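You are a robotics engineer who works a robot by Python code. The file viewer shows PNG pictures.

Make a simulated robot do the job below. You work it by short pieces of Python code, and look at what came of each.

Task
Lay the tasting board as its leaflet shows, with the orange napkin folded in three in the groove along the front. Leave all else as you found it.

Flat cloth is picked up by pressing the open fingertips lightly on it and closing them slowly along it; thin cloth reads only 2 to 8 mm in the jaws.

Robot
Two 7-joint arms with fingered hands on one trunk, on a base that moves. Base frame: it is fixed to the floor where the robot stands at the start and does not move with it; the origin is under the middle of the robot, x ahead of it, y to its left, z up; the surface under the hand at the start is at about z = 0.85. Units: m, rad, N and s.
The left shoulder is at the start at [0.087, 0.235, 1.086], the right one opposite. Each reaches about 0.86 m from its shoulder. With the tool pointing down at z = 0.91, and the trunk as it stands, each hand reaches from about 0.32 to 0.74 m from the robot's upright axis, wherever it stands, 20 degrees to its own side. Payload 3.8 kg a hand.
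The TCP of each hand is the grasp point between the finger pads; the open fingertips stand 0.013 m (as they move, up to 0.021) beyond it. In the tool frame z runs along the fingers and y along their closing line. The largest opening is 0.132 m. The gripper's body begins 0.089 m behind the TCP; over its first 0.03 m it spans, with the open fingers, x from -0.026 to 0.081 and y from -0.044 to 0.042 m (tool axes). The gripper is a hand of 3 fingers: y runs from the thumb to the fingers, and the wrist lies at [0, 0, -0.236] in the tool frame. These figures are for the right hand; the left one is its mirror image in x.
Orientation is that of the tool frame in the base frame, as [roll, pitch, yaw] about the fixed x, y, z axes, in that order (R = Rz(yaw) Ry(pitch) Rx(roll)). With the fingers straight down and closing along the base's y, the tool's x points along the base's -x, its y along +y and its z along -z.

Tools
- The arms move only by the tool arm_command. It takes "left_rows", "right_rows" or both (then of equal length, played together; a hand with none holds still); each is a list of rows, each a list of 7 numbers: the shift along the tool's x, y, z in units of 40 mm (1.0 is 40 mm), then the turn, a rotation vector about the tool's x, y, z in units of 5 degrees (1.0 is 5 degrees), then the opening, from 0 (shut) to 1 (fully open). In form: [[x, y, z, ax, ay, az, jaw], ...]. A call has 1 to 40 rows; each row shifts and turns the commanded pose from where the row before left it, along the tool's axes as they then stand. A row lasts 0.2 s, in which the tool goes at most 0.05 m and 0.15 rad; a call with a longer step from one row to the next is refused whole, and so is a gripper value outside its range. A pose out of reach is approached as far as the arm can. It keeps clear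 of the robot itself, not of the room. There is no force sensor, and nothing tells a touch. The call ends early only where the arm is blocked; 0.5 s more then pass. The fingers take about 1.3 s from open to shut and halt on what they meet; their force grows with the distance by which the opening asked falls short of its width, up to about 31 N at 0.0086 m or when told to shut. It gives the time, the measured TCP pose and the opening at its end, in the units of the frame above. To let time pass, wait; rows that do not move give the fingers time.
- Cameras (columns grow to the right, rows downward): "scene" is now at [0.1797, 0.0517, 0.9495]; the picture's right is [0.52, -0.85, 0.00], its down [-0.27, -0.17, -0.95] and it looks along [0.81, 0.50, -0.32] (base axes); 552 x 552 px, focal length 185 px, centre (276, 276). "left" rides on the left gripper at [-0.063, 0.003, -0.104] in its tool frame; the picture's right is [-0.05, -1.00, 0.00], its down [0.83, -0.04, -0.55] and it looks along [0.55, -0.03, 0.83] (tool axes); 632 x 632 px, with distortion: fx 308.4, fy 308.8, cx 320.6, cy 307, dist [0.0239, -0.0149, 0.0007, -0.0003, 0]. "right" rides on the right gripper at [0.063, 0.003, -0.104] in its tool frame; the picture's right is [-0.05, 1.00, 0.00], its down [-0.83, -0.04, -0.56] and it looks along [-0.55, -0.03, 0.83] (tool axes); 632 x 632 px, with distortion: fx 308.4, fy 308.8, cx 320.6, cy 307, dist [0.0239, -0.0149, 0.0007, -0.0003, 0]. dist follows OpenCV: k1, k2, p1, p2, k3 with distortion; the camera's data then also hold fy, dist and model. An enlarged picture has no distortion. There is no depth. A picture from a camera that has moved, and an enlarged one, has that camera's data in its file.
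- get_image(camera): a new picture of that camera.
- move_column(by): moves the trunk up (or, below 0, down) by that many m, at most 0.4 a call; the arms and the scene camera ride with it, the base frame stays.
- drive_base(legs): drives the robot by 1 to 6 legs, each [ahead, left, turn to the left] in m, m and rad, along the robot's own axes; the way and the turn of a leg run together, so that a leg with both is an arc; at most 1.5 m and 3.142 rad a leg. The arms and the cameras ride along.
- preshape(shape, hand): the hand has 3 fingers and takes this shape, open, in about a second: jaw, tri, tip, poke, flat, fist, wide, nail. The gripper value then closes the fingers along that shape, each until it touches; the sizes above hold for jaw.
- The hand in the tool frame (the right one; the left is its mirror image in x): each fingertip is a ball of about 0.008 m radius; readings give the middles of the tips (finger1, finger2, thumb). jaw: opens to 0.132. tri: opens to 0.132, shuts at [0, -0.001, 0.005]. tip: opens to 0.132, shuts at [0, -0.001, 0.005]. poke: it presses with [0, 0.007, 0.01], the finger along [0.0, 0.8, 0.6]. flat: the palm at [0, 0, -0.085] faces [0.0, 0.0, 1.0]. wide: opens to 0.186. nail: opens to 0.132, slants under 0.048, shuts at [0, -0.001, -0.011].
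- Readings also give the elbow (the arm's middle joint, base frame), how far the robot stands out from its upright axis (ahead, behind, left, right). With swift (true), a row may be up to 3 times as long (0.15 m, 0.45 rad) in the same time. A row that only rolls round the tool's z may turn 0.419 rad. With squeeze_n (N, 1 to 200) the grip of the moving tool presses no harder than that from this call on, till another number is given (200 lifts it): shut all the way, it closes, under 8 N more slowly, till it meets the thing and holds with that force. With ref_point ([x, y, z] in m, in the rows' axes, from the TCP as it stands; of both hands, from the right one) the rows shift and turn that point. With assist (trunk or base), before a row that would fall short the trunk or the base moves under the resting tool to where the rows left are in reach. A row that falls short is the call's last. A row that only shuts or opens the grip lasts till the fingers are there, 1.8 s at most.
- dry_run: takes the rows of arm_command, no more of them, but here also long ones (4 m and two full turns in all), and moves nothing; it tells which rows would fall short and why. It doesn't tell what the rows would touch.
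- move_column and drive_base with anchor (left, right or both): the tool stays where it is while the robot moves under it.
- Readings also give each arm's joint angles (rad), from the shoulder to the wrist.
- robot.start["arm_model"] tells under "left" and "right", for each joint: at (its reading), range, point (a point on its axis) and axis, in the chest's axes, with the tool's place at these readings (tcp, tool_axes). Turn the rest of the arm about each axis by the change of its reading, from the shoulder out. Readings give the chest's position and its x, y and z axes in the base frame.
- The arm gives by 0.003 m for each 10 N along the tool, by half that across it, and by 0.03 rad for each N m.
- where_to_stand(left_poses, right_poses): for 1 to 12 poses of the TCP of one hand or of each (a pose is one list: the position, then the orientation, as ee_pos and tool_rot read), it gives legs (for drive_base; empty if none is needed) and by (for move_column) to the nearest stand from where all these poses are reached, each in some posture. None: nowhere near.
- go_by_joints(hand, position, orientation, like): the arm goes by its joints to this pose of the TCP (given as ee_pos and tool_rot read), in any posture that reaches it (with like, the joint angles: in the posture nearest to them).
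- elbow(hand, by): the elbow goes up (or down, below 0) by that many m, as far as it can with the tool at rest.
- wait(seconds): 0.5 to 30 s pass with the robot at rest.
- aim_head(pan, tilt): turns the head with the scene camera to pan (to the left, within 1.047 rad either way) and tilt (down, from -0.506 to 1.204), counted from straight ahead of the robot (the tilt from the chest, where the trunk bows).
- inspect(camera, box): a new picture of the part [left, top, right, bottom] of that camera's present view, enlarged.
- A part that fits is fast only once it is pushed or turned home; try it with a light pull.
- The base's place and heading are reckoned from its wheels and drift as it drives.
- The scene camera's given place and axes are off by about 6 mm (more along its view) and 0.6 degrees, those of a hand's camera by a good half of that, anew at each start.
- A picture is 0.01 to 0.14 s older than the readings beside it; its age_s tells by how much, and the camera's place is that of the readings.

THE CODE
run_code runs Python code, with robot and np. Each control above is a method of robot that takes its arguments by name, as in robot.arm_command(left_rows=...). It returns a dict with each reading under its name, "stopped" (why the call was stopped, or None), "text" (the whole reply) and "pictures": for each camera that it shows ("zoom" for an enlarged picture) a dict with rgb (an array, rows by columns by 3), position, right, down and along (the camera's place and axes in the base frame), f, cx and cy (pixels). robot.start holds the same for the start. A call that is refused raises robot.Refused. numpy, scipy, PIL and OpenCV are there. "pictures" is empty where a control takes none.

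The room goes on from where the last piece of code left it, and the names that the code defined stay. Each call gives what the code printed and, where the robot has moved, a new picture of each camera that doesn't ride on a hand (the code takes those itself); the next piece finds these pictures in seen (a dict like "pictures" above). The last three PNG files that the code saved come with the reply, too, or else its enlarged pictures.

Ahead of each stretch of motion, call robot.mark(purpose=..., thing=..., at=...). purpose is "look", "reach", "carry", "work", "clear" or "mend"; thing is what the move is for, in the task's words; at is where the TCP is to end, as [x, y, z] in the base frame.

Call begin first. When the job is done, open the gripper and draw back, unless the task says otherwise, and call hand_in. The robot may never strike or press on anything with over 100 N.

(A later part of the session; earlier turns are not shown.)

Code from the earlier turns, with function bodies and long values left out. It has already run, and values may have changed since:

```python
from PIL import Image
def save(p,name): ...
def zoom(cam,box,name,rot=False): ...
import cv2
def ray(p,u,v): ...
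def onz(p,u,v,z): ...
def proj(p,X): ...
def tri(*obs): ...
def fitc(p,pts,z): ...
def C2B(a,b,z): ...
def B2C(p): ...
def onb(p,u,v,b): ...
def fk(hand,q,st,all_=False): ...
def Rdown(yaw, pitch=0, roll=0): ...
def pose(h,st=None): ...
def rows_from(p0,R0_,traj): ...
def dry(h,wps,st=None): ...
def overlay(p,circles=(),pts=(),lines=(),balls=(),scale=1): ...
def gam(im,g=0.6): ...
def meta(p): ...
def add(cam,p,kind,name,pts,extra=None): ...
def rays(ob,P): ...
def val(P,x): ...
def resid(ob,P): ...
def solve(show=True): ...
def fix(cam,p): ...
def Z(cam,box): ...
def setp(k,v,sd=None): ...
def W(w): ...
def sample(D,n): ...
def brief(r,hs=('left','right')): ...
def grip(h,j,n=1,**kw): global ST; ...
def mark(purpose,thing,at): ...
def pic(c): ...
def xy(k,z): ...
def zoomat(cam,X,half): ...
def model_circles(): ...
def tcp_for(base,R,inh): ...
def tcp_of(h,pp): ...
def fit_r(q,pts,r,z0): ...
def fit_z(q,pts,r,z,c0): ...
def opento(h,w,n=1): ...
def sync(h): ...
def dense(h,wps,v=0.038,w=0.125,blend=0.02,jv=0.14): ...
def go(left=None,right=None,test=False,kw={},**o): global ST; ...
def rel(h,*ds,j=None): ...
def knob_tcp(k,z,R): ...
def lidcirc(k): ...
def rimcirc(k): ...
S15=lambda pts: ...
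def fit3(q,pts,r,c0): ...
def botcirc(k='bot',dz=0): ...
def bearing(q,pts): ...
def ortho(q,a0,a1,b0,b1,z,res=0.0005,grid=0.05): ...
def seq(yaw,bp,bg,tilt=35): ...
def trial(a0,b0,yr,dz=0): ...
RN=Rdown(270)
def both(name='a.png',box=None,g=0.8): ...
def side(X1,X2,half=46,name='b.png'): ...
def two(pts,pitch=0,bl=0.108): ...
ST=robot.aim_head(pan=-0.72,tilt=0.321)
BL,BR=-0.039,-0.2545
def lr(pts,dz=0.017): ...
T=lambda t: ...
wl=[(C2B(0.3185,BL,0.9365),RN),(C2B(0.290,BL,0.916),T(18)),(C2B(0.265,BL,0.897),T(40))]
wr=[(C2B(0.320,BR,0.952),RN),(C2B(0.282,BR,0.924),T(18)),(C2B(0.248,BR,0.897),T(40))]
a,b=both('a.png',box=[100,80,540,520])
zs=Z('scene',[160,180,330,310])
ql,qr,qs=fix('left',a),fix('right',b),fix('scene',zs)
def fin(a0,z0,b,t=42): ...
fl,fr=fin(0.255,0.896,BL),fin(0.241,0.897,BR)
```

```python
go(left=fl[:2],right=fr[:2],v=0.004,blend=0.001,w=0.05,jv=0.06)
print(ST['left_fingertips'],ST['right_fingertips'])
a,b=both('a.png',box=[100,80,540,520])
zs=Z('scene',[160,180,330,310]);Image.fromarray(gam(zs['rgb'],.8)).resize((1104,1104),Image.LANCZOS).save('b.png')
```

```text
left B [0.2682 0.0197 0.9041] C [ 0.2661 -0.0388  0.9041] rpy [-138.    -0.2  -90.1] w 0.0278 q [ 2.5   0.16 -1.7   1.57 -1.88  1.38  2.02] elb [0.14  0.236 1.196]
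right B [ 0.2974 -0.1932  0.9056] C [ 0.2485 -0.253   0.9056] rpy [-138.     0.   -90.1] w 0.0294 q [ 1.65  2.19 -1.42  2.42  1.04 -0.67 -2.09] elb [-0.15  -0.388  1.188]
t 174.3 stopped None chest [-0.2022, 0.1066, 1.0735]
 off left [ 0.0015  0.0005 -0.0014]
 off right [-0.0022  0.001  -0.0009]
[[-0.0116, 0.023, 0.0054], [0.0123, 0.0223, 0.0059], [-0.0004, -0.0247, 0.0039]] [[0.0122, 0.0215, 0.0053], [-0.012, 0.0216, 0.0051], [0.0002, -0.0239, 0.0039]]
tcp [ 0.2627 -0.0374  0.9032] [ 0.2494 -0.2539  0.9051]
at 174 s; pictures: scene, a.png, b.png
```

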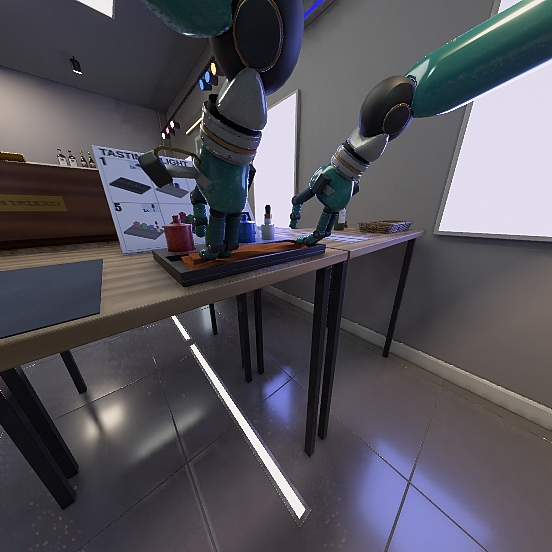

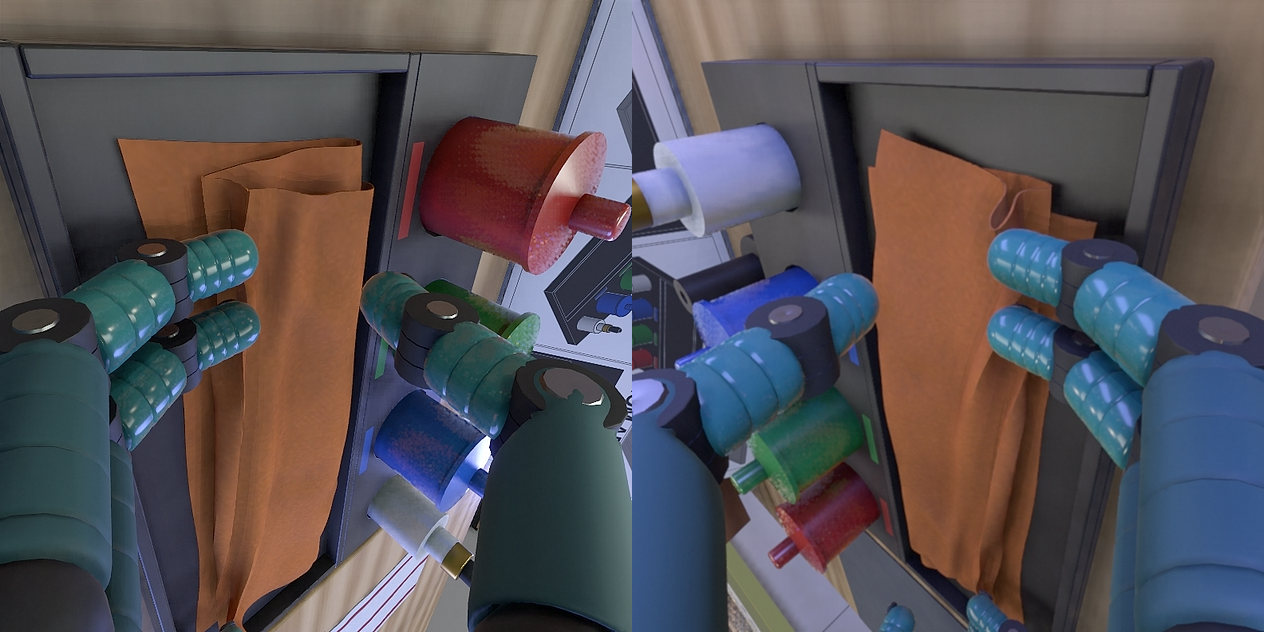

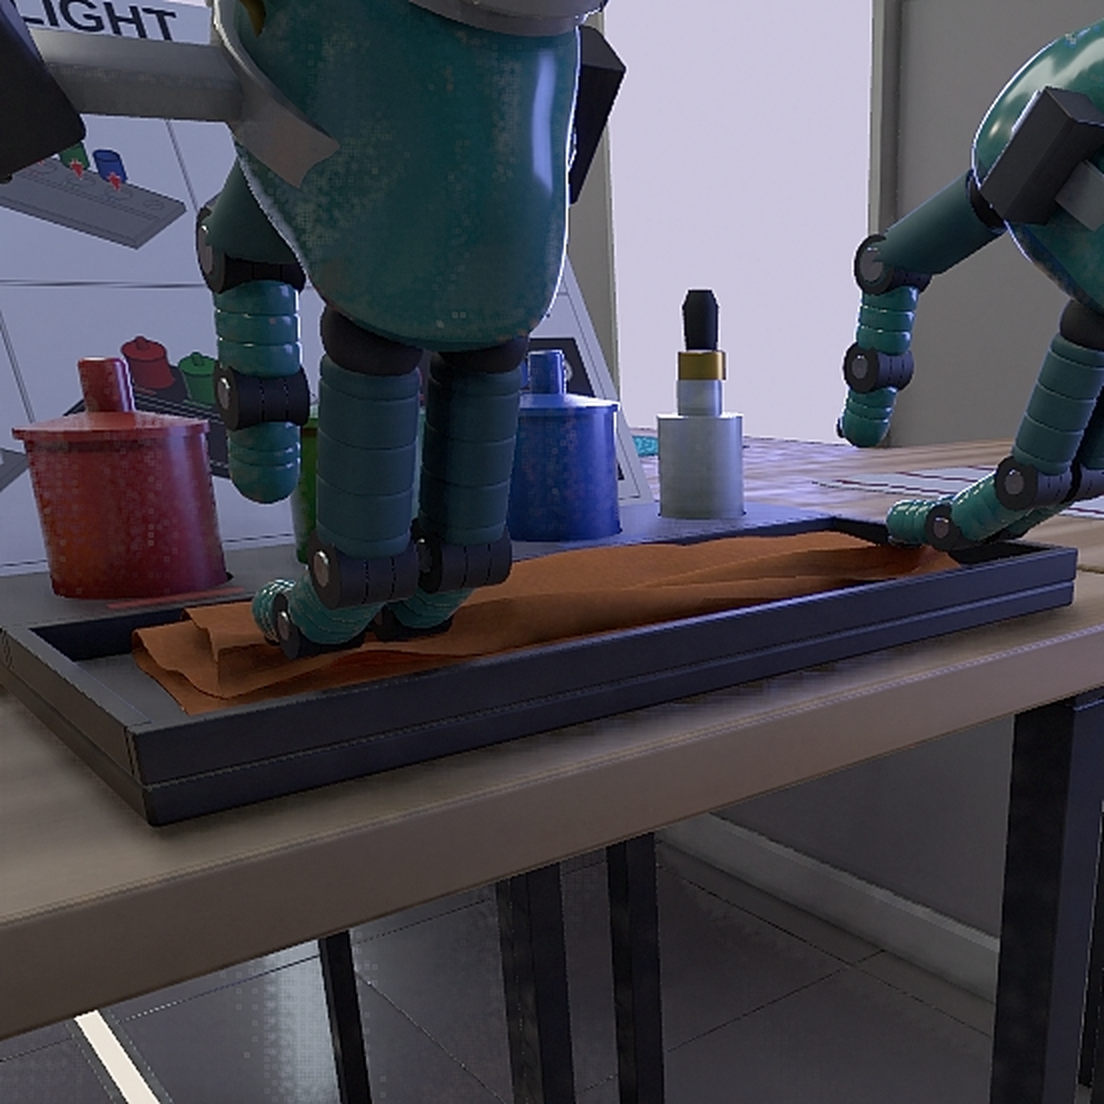

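```python
mark('clear','orange napkin',C2B(0.265,BR,0.975))
go(left=[(C2B(0.255,BL,0.925),T(34),W(0.04)),(C2B(0.27,BL,0.975),RN,W(0.07))],right=[(C2B(0.243,BR,0.925),T(34),W(0.04)),(C2B(0.27,BR,0.975),RN,W(0.07))],v=0.02,blend=0.008,w=0.11)
def look(name='a.png',z=0.869):
    a,b=pic('left'),pic('right')
    Image.fromarray(gam(np.vstack([ortho(fix('left',Z('left',[130,90,510,470])),0.20,0.36,-0.32,0.04,z,0.0003,0.02),ortho(fix('right',Z('right',[130,90,510,470])),0.20,0.36,-0.32,0.04,z,0.0003,0.02)]),.8)).save(name)
look()
a,b=both('b.png',box=[200,110,440,350],g=0.7)
zs=Z('scene',[160,200,330,320]);Image.fromarray(gam(zs['rgb'],.8)).resize((1104,1104),Image.LANCZOS).crop((0,200,1104,800)).save('c.png')
```

```text
left B [0.2708 0.0225 0.9726] C [ 0.2693 -0.0366  0.9726] rpy [180.   -0.1 -90.1] w 0.0693 q [ 2.4   0.13 -1.38  0.84 -1.26  1.65  1.23] elb [0.142 0.234 1.178]
right B [ 0.3172 -0.189   0.9756] C [ 0.2688 -0.2532  0.9756] rpy [-179.9    0.2  -89.9] w 0.0692 q [ 1.9   1.69 -1.18  1.72  1.83 -1.71 -2.63] elb [ 0.    -0.374  1.16 ]
t 176.6 stopped None chest [-0.2027, 0.1063, 1.0751]
 off left [-0.0012  0.0021 -0.0024]
 off right [-0.0015  0.001   0.0006]
tcp [ 0.2671 -0.0361  0.9717] [ 0.2686 -0.254   0.9743]
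at 177 s; pictures: scene, a.png, b.png, c.png
```

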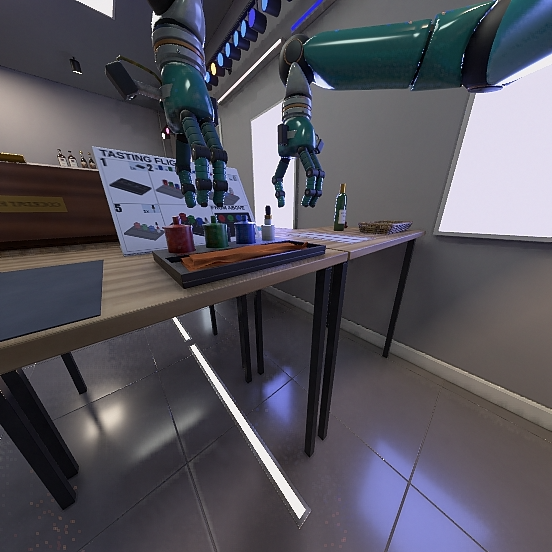

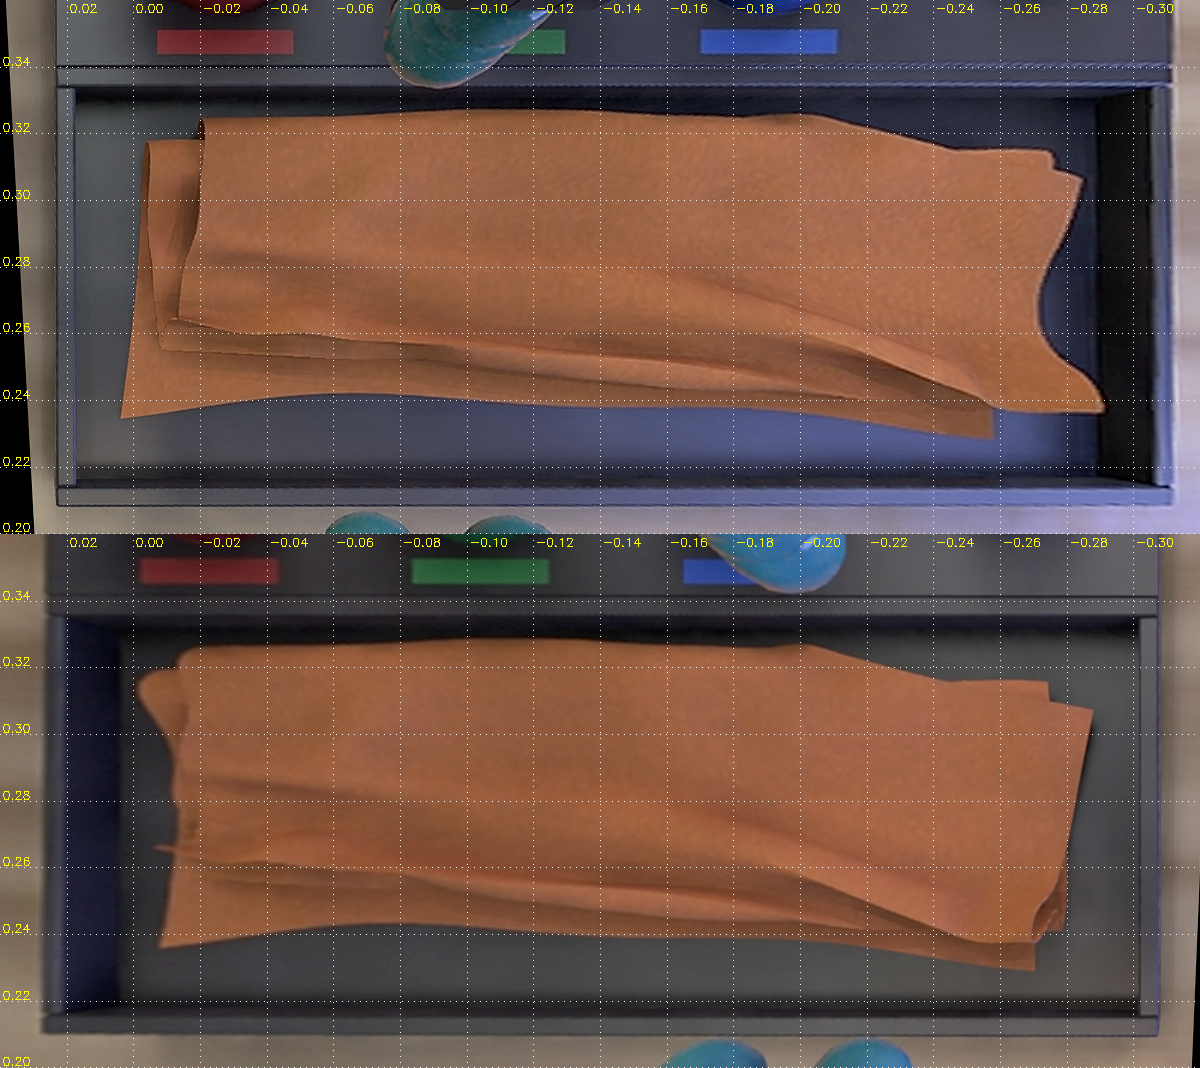

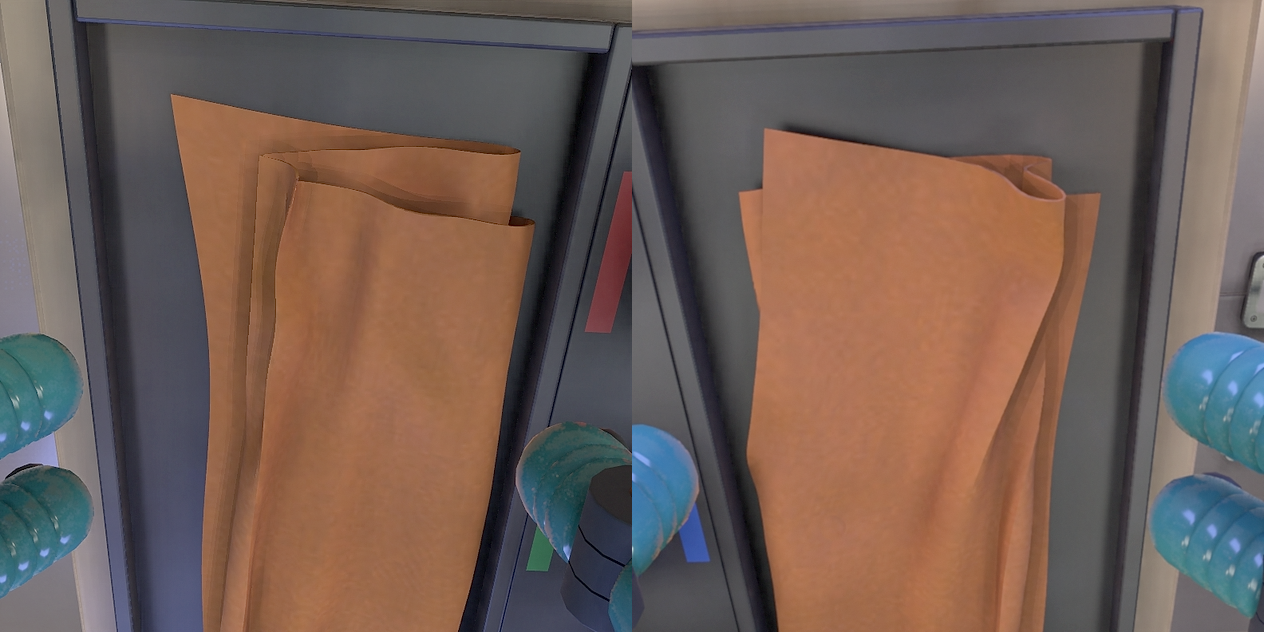

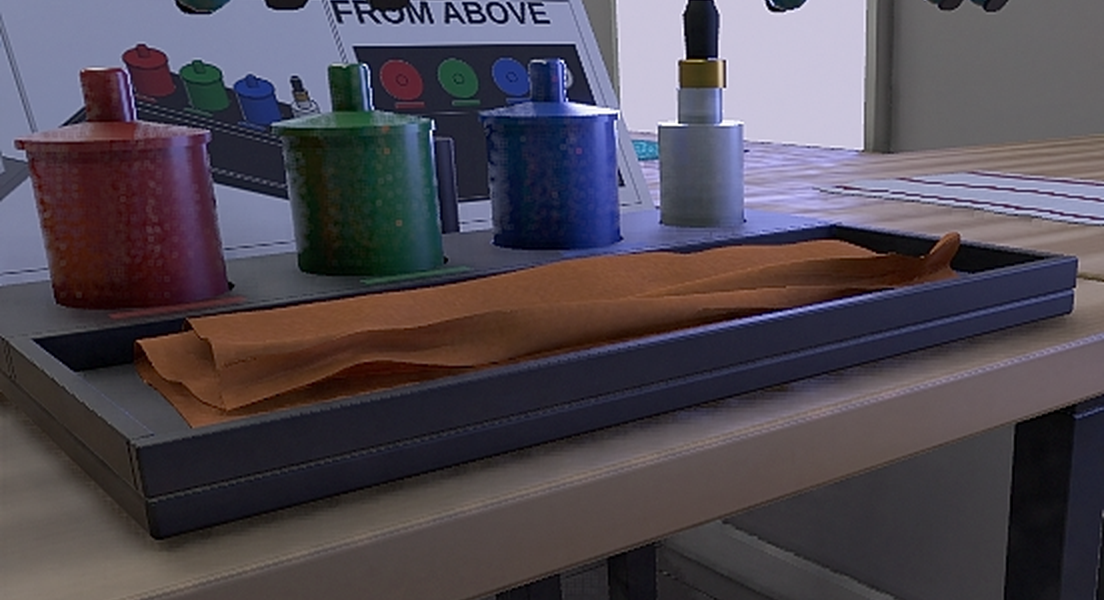

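```python
za=Z('left',[285,125,415,255]);zb2=Z('right',[290,125,400,235])
Image.fromarray(cv2.resize(gam(za['rgb'],.7),None,fx=2,fy=2,interpolation=cv2.INTER_CUBIC)[150:850]).save('a.png')
Image.fromarray(cv2.resize(gam(zb2['rgb'],.7),None,fx=2,fy=2,interpolation=cv2.INTER_CUBIC)[150:850]).save('b.png')
zs=Z('scene',[160,216,252,308]);Image.fromarray(cv2.resize(gam(zs['rgb'],.7),None,fx=3,fy=3,interpolation=cv2.INTER_CUBIC)[500:1200,200:1500]).save('c.png')
```

```text
at 177 s; pictures: a.png, b.png, c.png
```

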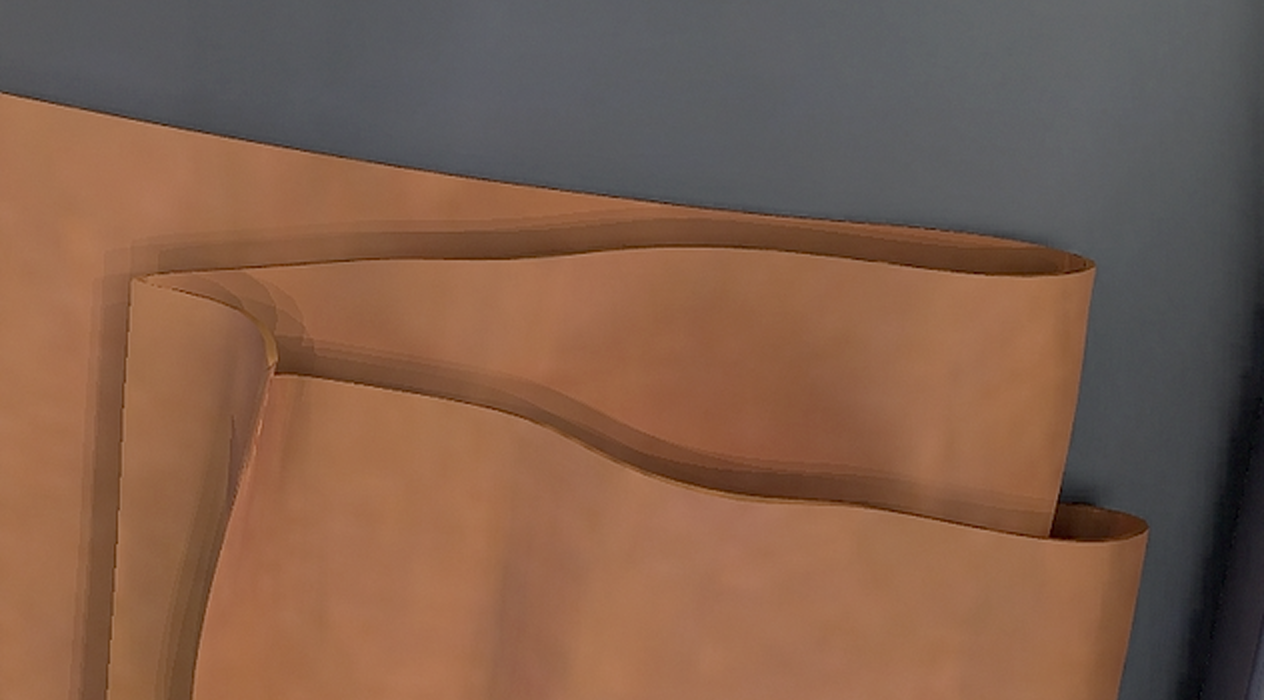

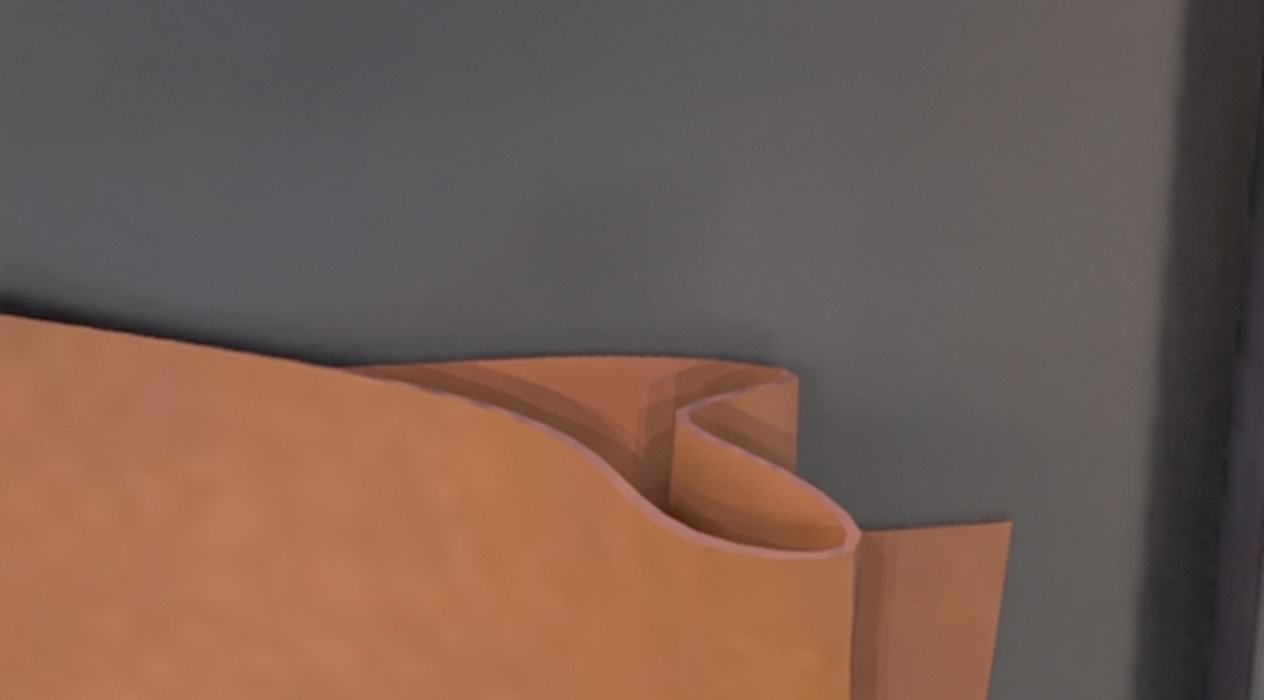

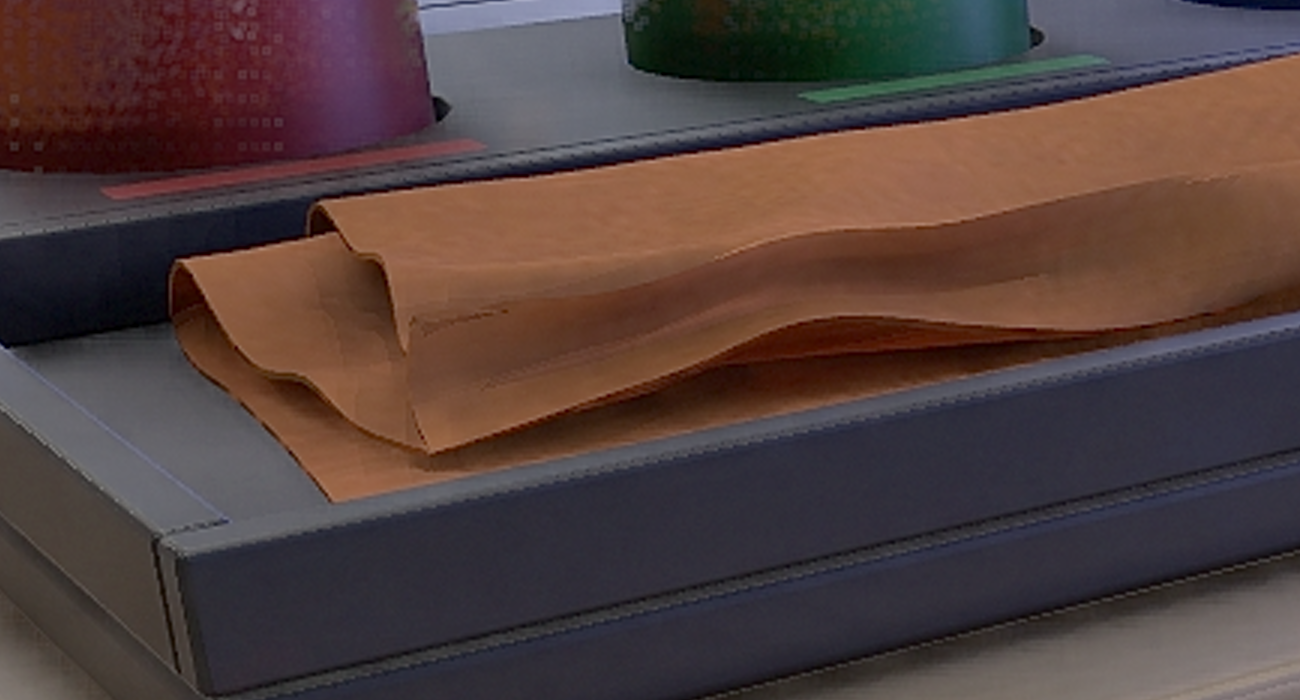

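```python
qs=fix('scene',zs);ql=fix('left',za)
cs=lambda x,y:((x+200)/3,(y+500)/3);cl=lambda x,y:(x/2,(y+150)/2)
for n,u,v in (('ridge',(275,372),(408,352)),('nearfold',(133,279),(428,452)),('farfold',(1096,266),(170,285)),('tuck',(1148,527),(307,222)),('top mid',(700,490),(380,258)),('mid mid',(690,248),(270,372))):
    X,e=tri((ql,*cl(*u)),(qs,*cs(*v)));print(n,B2C(X),np.round(e,4))
def ona(p,u,v,a):
    o,d=ray(p,u,v);o=B2C(o);d=B2C(d);return o+d*(a-o[0])/d[0]
for (x,y),a_ in (((415,320),.264),((600,283),.262),((800,235),.26),((950,225),.259),((1200,178),.256)): print('ridge',ona(qs,*cs(x,y),a_))
for (x,y),a_ in (((700,365),.253),((850,318),.252),((1100,330),.25)): print('fold',ona(qs,*cs(x,y),a_))
for (x,y) in ((320,203),(700,155),(1200,72)): print('far top',ona(qs,*cs(x,y),.321))
print('wall top',ona(qs,*cs(700,448),.2165),ona(qs,*cs(100,222),.334),'floor',ona(qs,*cs(100,336),.334))
zs2_=Z('scene',[216,210,316,290]);Image.fromarray(cv2.resize(gam(zs2_['rgb'],.7),None,fx=2.5,fy=2.5,interpolation=cv2.INTER_CUBIC)[350:1000]).save('c.png')
both('b.png',box=[230,280,410,460],g=0.8)
```

```text
ridge [ 0.2654 -0.0114  0.8723] [0.0014 0.0014]
nearfold [ 0.2555 -0.0082  0.8653] [0.0007 0.0007]
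farfold [ 0.3181 -0.0036  0.8699] [0.0004 0.0004]
tuck [ 0.3239 -0.0191  0.8731] [0.0002 0.0002]
top mid [ 0.2934 -0.0175  0.8749] [0.0006 0.0006]
mid mid [ 0.2921 -0.0049  0.8657] [0.0001 0.0001]
ridge [ 0.264  -0.0106  0.8753]
ridge [ 0.262  -0.0271  0.8764]
ridge [ 0.26   -0.0461  0.8783]
ridge [ 0.259  -0.0612  0.8771]
ridge [ 0.256  -0.0879  0.8784]
fold [ 0.253  -0.0321  0.8692]
fold [ 0.252  -0.0468  0.8714]
fold [ 0.25   -0.072   0.8661]
far top [ 0.321  -0.0197  0.8754]
far top [ 0.321  -0.0608  0.8747]
far top [ 0.321  -0.1252  0.8761]
wall top [ 0.2165 -0.0175  0.8722] [ 0.334  -0.0014  0.8741] floor [0.334  0.0006 0.862 ]
tcp [ 0.2671 -0.0361  0.9717] [ 0.2686 -0.254   0.9743]
at 177 s; pictures: c.png, b.png
```

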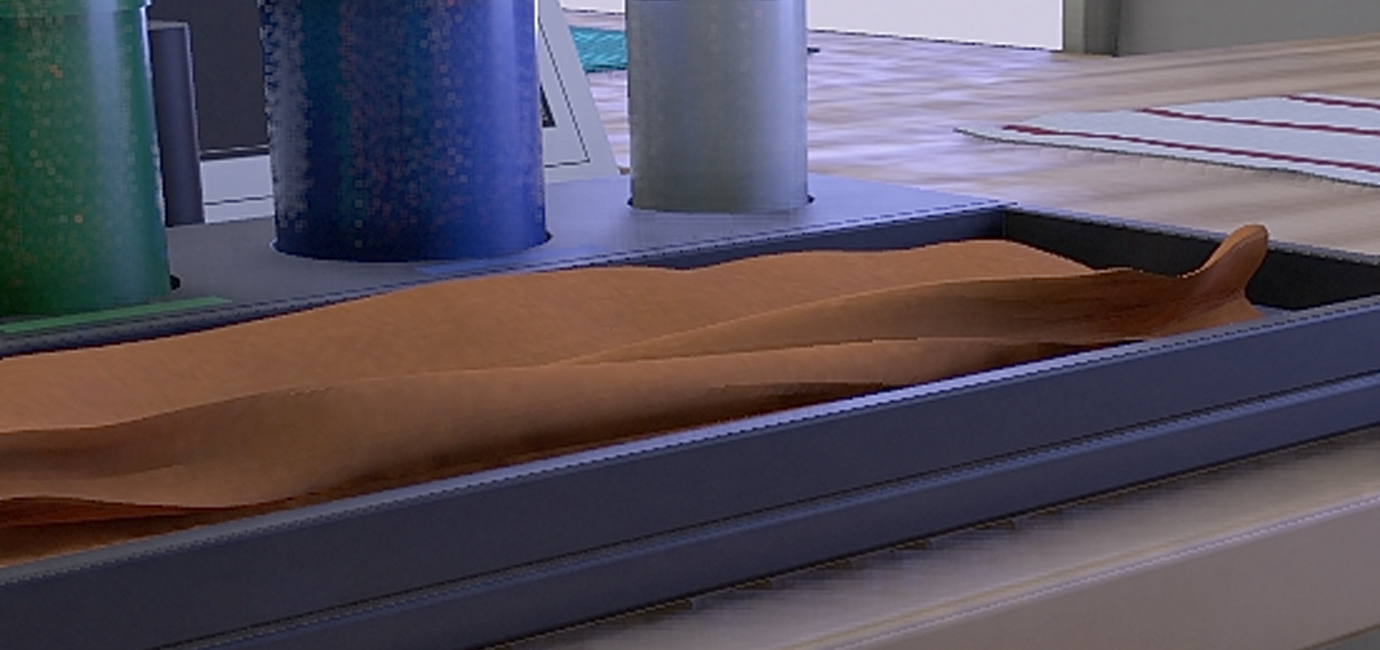

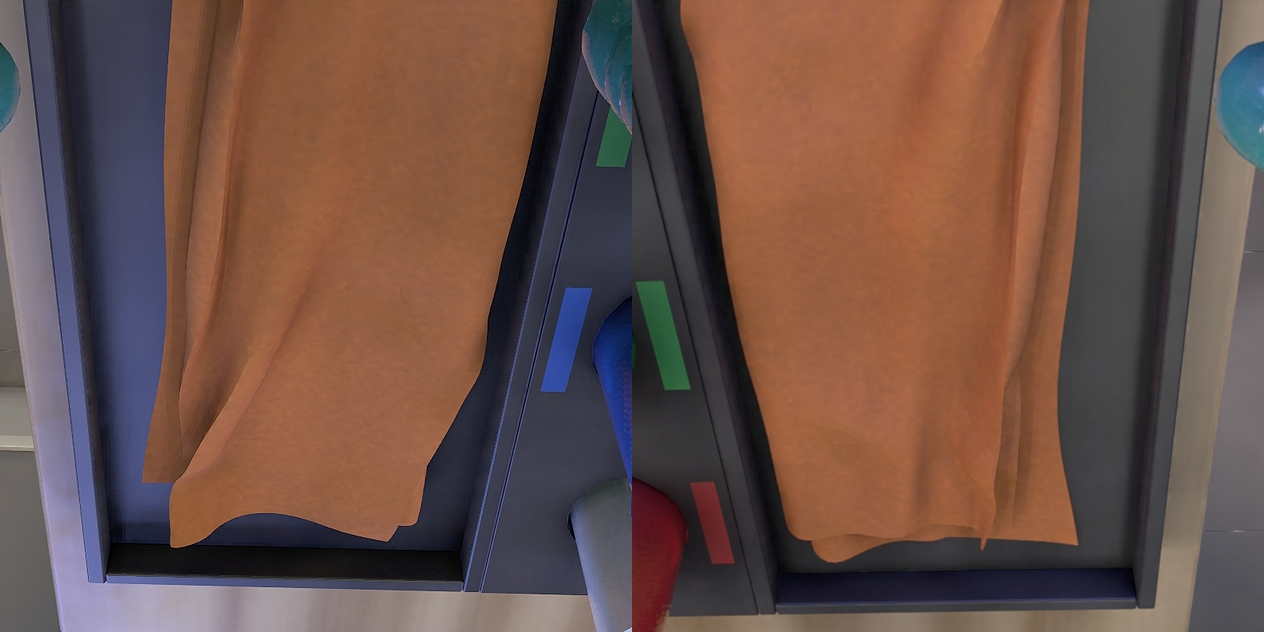

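```python
T10=T(10);SL,SR=-0.042,-0.165
wl=[(C2B(0.289,SL,0.91),T10,W(0.012)),(C2B(0.2875,SL,0.8805),T10)]
wr=[(C2B(0.277,SR,0.915),T10,W(0.012)),(C2B(0.2755,SR,0.8805),T10)]
go(left=wl+[(C2B(0.248,SL,0.8805),T10)],right=wr+[(C2B(0.25,SR,0.8805),T10)],v=0.016,blend=0.007,test=True)
```

```text
13 rows every row is in reach
left fingertips at the last pose, as now bent (base frame): [[0.209, 0.016, 0.866], [0.214, -0.007, 0.866], [0.293, 0.023, 0.882]]
right fingertips at the last pose, as now bent (base frame): [[0.241, -0.127, 0.867], [0.236, -0.104, 0.868], [0.322, -0.097, 0.885]]
at 177 s; pictures: scene
```

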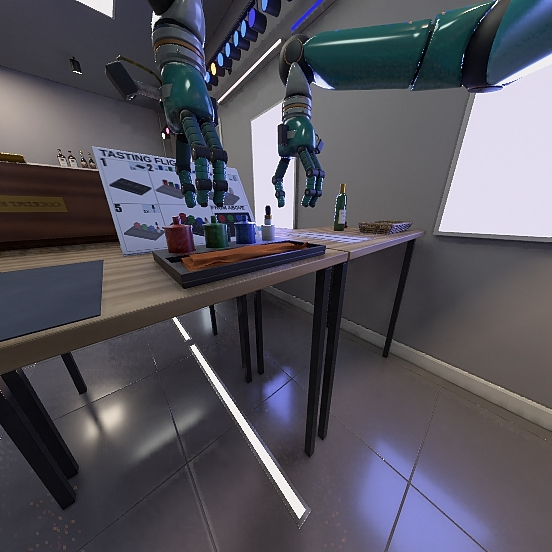

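```python
mark('work','orange napkin',C2B(0.25,SL,0.8805))
go(left=wl,right=wr,v=0.013,blend=0.007,jv=0.11)
print(ST['left_fingertips'],ST['right_fingertips'])
a,b=both('a.png',box=[120,100,520,500])
zs=Z('scene',[160,200,310,310]);Image.fromarray(gam(zs['rgb'],.8)).resize((1104,1104),Image.LANCZOS).crop((0,150,1104,850)).save('b.png')
```

```text
left B [0.2893 0.0229 0.8801] C [ 0.2874 -0.0403  0.8801] rpy [-170.5   -0.1  -90. ] w 0.0124 q [ 2.29  0.14 -1.52  1.05 -1.45  1.42  1.38] elb [0.158 0.246 1.142]
right B [ 0.3025 -0.101   0.8809] C [ 0.2735 -0.1641  0.8809] rpy [-170.     0.   -89.9] w 0.0108 q [ 1.74  1.62 -1.2   2.06  1.59 -1.37 -2.26] elb [ 0.019 -0.373  1.136]
t 179.7 stopped None chest [-0.2027, 0.1063, 1.0752]
 off left [-0.0005  0.0017 -0.0004]
 off right [-0.0022  0.0005  0.0004]
[[-0.0122, 0.0129, 0.0051], [0.0122, 0.0129, 0.0047], [-0.0002, -0.0157, 0.0042]] [[0.0121, 0.013, 0.0042], [-0.0121, 0.014, 0.0044], [0.0003, -0.0149, 0.0043]]
tcp [ 0.2865 -0.0399  0.8782] [ 0.2736 -0.1633  0.8805]
at 180 s; pictures: scene, a.png, b.png
```

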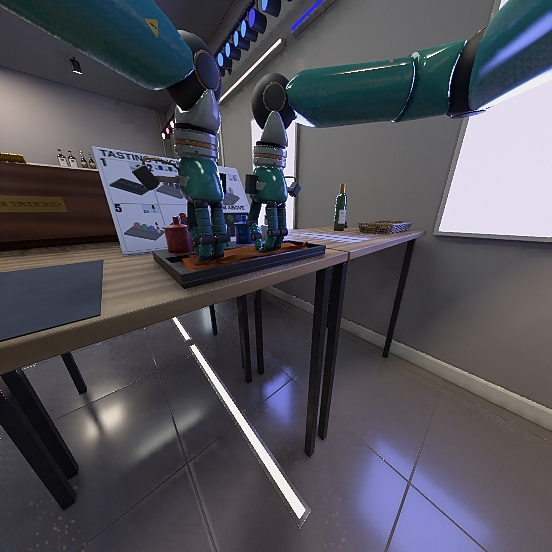

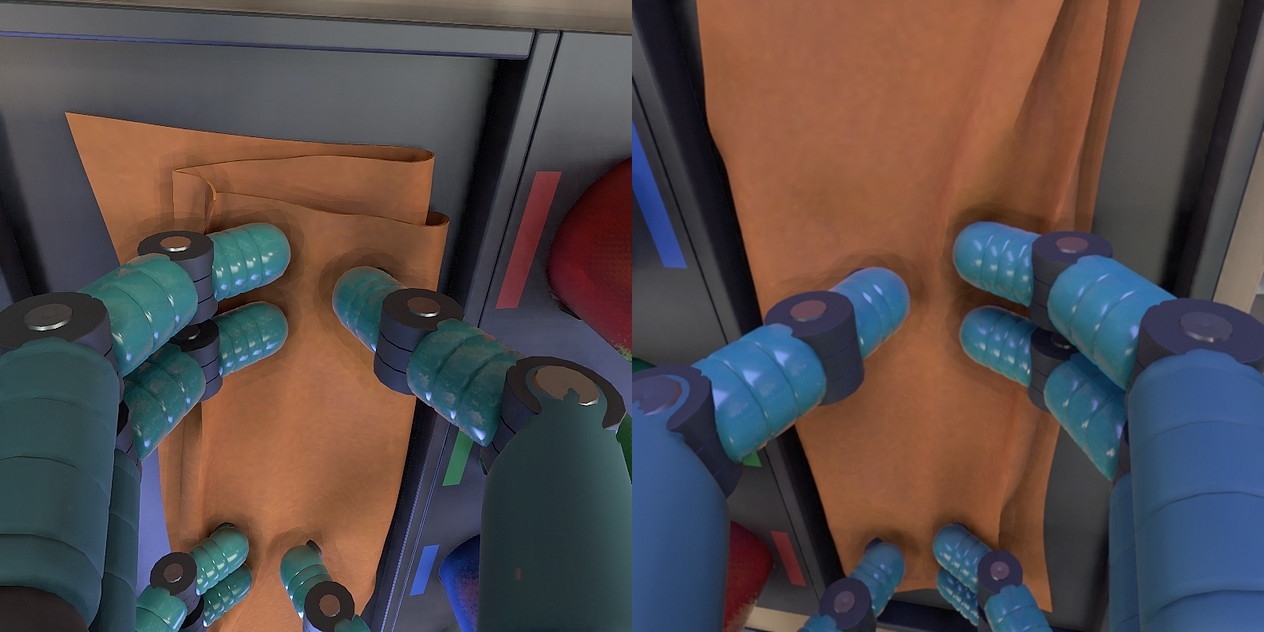

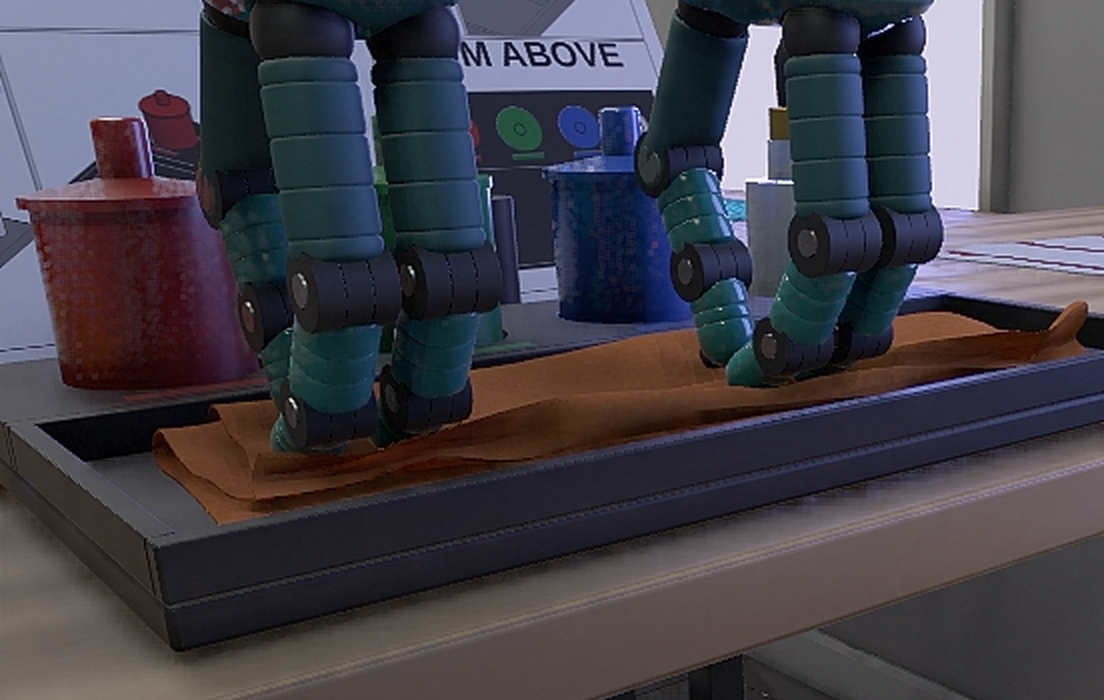

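```python
def ends(name='c.png'):
    A=ortho(fix('left',Z('left',[100,100,500,500])),0.205,0.345,-0.12,0.03,0.867,0.00025,0.02)
    B=ortho(fix('right',Z('right',[130,0,530,400])),0.205,0.345,-0.29,-0.14,0.867,0.00025,0.02)
    return gam(np.hstack([A,B]),.8)
E0=ends()
go(left=[(C2B(0.2725,SL,0.8803),T10)],right=[(C2B(0.2665,SR,0.8800),T10)],v=0.004,blend=0.002)
E1=ends();Image.fromarray(np.vstack([E0,E1])).save('c.png')
a,b=both('a.png',box=[120,100,520,500])
zs=Z('scene',[160,200,310,310]);Image.fromarray(gam(zs['rgb'],.8)).resize((1104,1104),Image.LANCZOS).crop((0,150,1104,850)).save('b.png')
```

```text
left B [0.2736 0.0188 0.879 ] C [ 0.2712 -0.0409  0.879 ] rpy [-170.5   -0.1  -90. ] w 0.0129 q [ 2.3   0.16 -1.52  1.12 -1.45  1.41  1.44] elb [0.158 0.248 1.145]
right B [ 0.2951 -0.1031  0.8816] C [ 0.2658 -0.1645  0.8816] rpy [-170.     0.   -89.9] w 0.011 q [ 1.73  1.64 -1.2   2.09  1.59 -1.36 -2.25] elb [ 0.008 -0.371  1.136]
t 181.6 stopped None chest [-0.2027, 0.1062, 1.0752]
 off left [-0.0015  0.0008 -0.0013]
 off right [-0.0008  0.0003  0.0016]
tcp [ 0.2699 -0.04    0.879 ] [ 0.2659 -0.165   0.88  ]
at 182 s; pictures: scene, c.png, a.png, b.png
```

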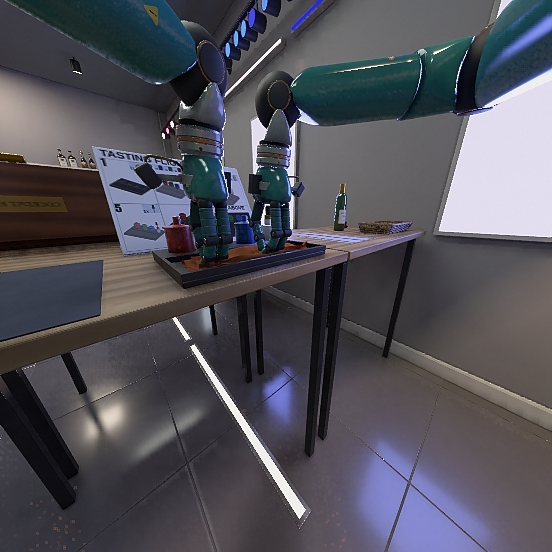

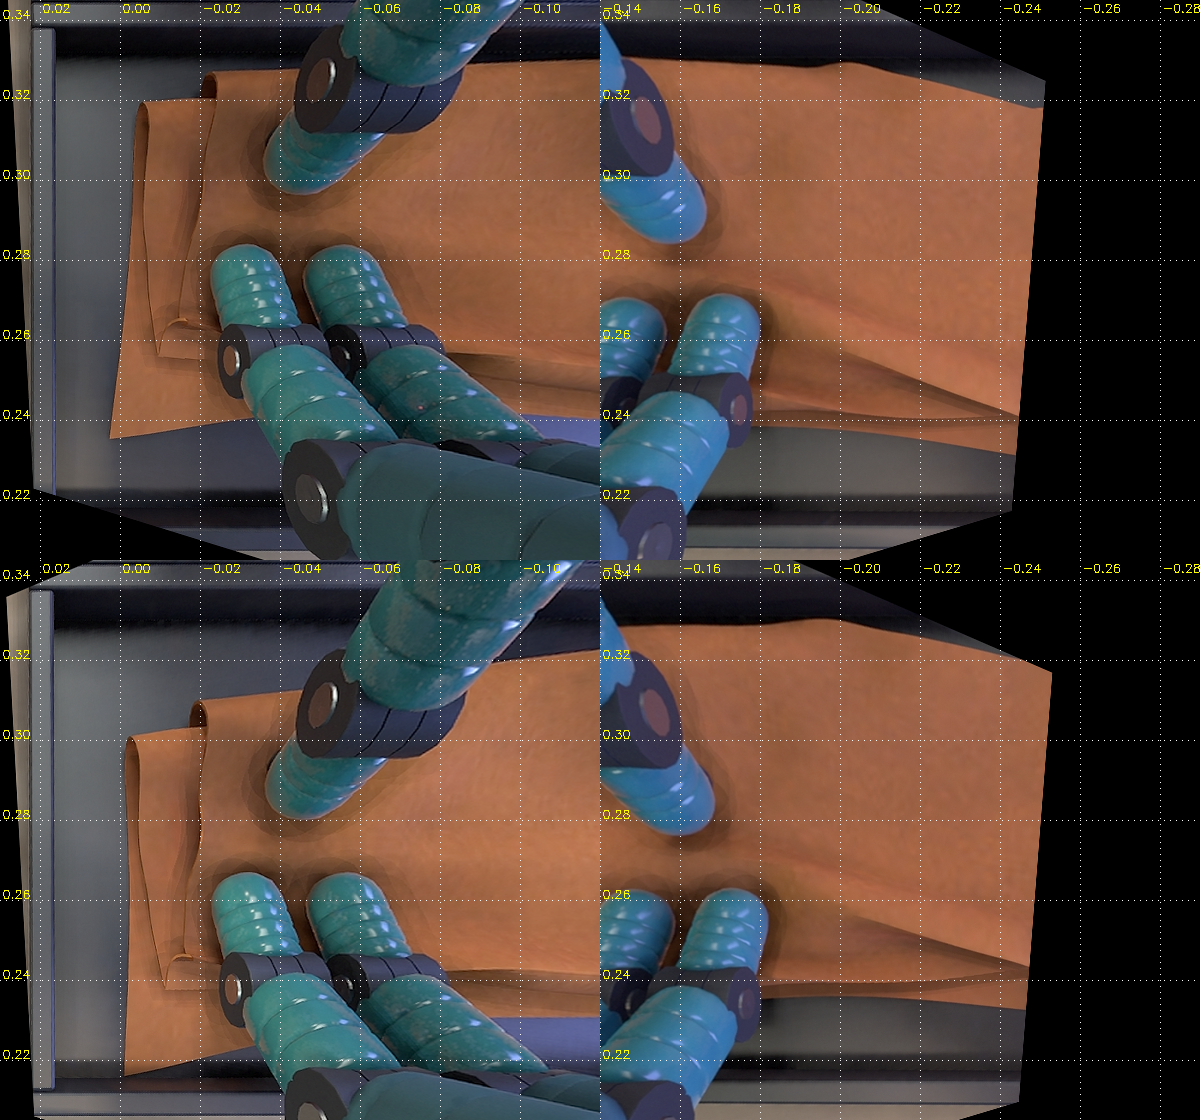

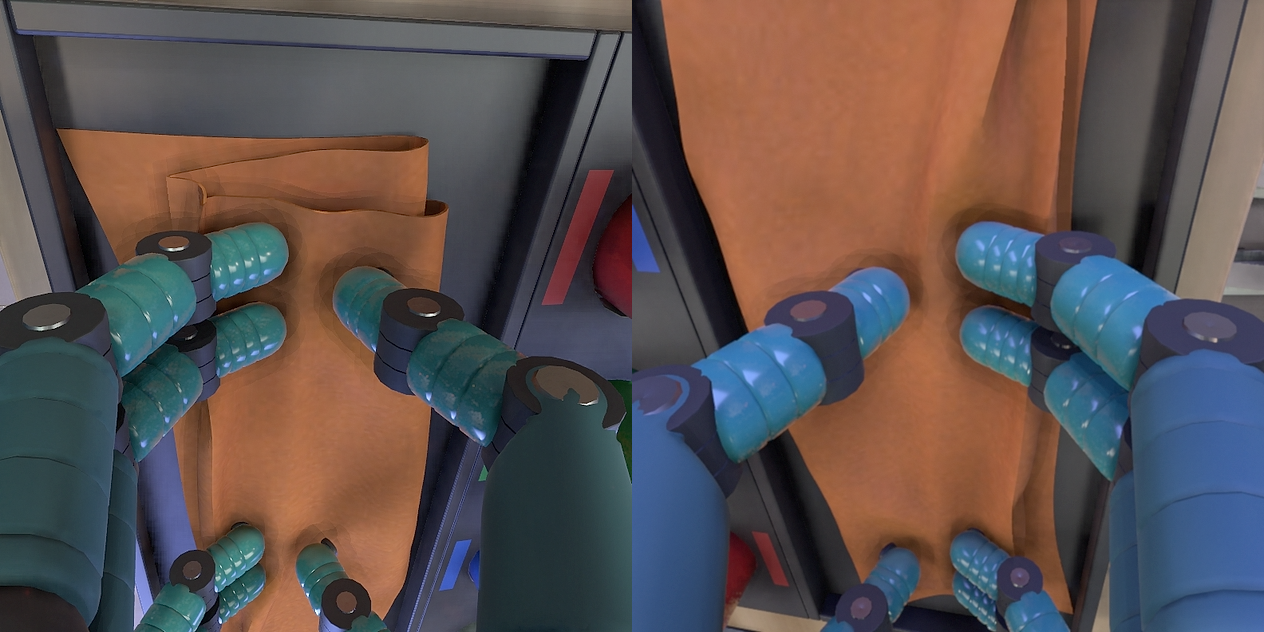

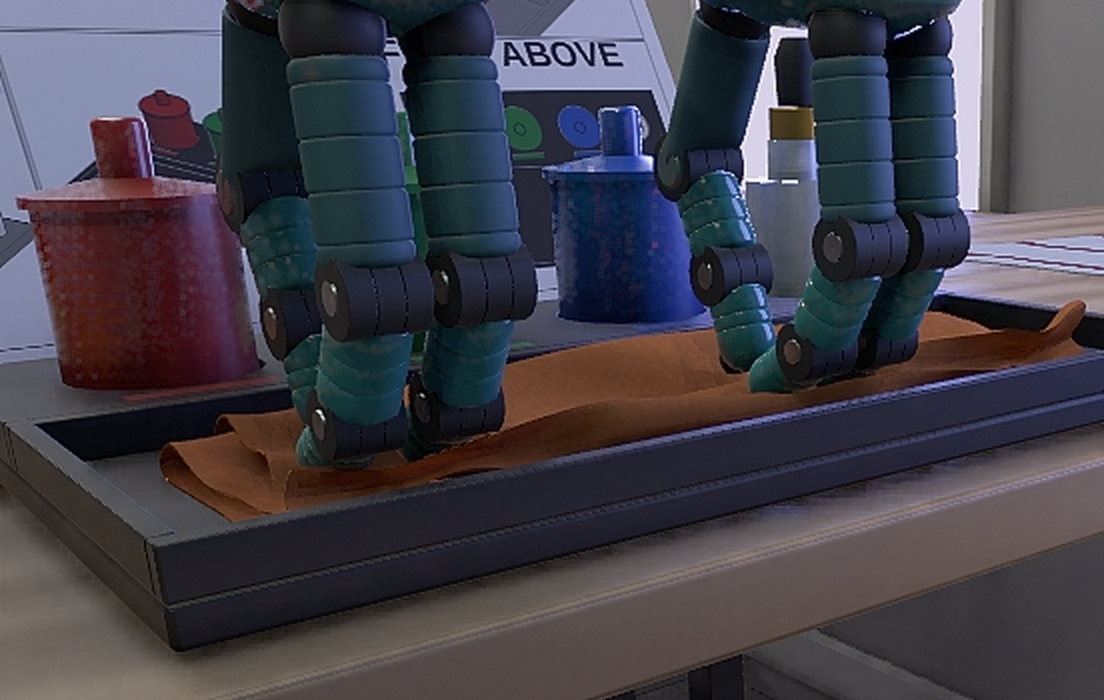

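```python
TP=Rdown(270,pitch=4.5)
mark('mend','orange napkin',C2B(0.26,SL,0.879))
go(left=[(C2B(0.2725,SL,0.897),T10),(C2B(0.261,SL,0.912),TP,W(0.036))],right=[(C2B(0.2665,SR,0.90),T10),(C2B(0.25,-0.245,0.912),TP,W(0.028))],v=0.016,blend=0.005,jv=0.1)
a,b=both('a.png',box=[150,100,490,440],g=0.75)
def ends(z=0.872):
    A=ortho(fix('left',Z('left',[130,100,510,480])),0.205,0.345,-0.12,0.03,z,0.00025,0.02)
    B=ortho(fix('right',Z('right',[130,100,510,480])),0.205,0.345,-0.31,-0.16,z,0.00025,0.02)
    return gam(np.hstack([A,B]),.8)
Image.fromarray(ends()).save('c.png')
zs=Z('scene',[160,200,320,310]);Image.fromarray(gam(zs['rgb'],.8)).resize((1380,1380),Image.LANCZOS).crop((0,350,1380,1050)).save('b.png')
```

```text
left B [0.263  0.0163 0.9112] C [ 0.2603 -0.041   0.9112] rpy [175.4   0.  -90.1] w 0.0362 q [ 2.3   0.09 -1.41  0.83 -1.26  1.6   1.22] elb [0.149 0.23  1.14 ]
right B [ 0.2962 -0.186   0.913 ] C [ 0.2489 -0.2457  0.913 ] rpy [175.6  -0.2 -90. ] w 0.0259 q [ 1.82  1.69 -1.25  1.8   1.83 -1.62 -2.59] elb [-0.002 -0.376  1.149]
t 183.8 stopped None chest [-0.2034, 0.1068, 1.0736]
 off left [-0.0009  0.0008 -0.0008]
 off right [-0.0009 -0.0009  0.001 ]
tcp [ 0.2586 -0.0392  0.9103] [ 0.249  -0.246   0.9124]
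at 184 s; pictures: scene, a.png, c.png, b.png
```

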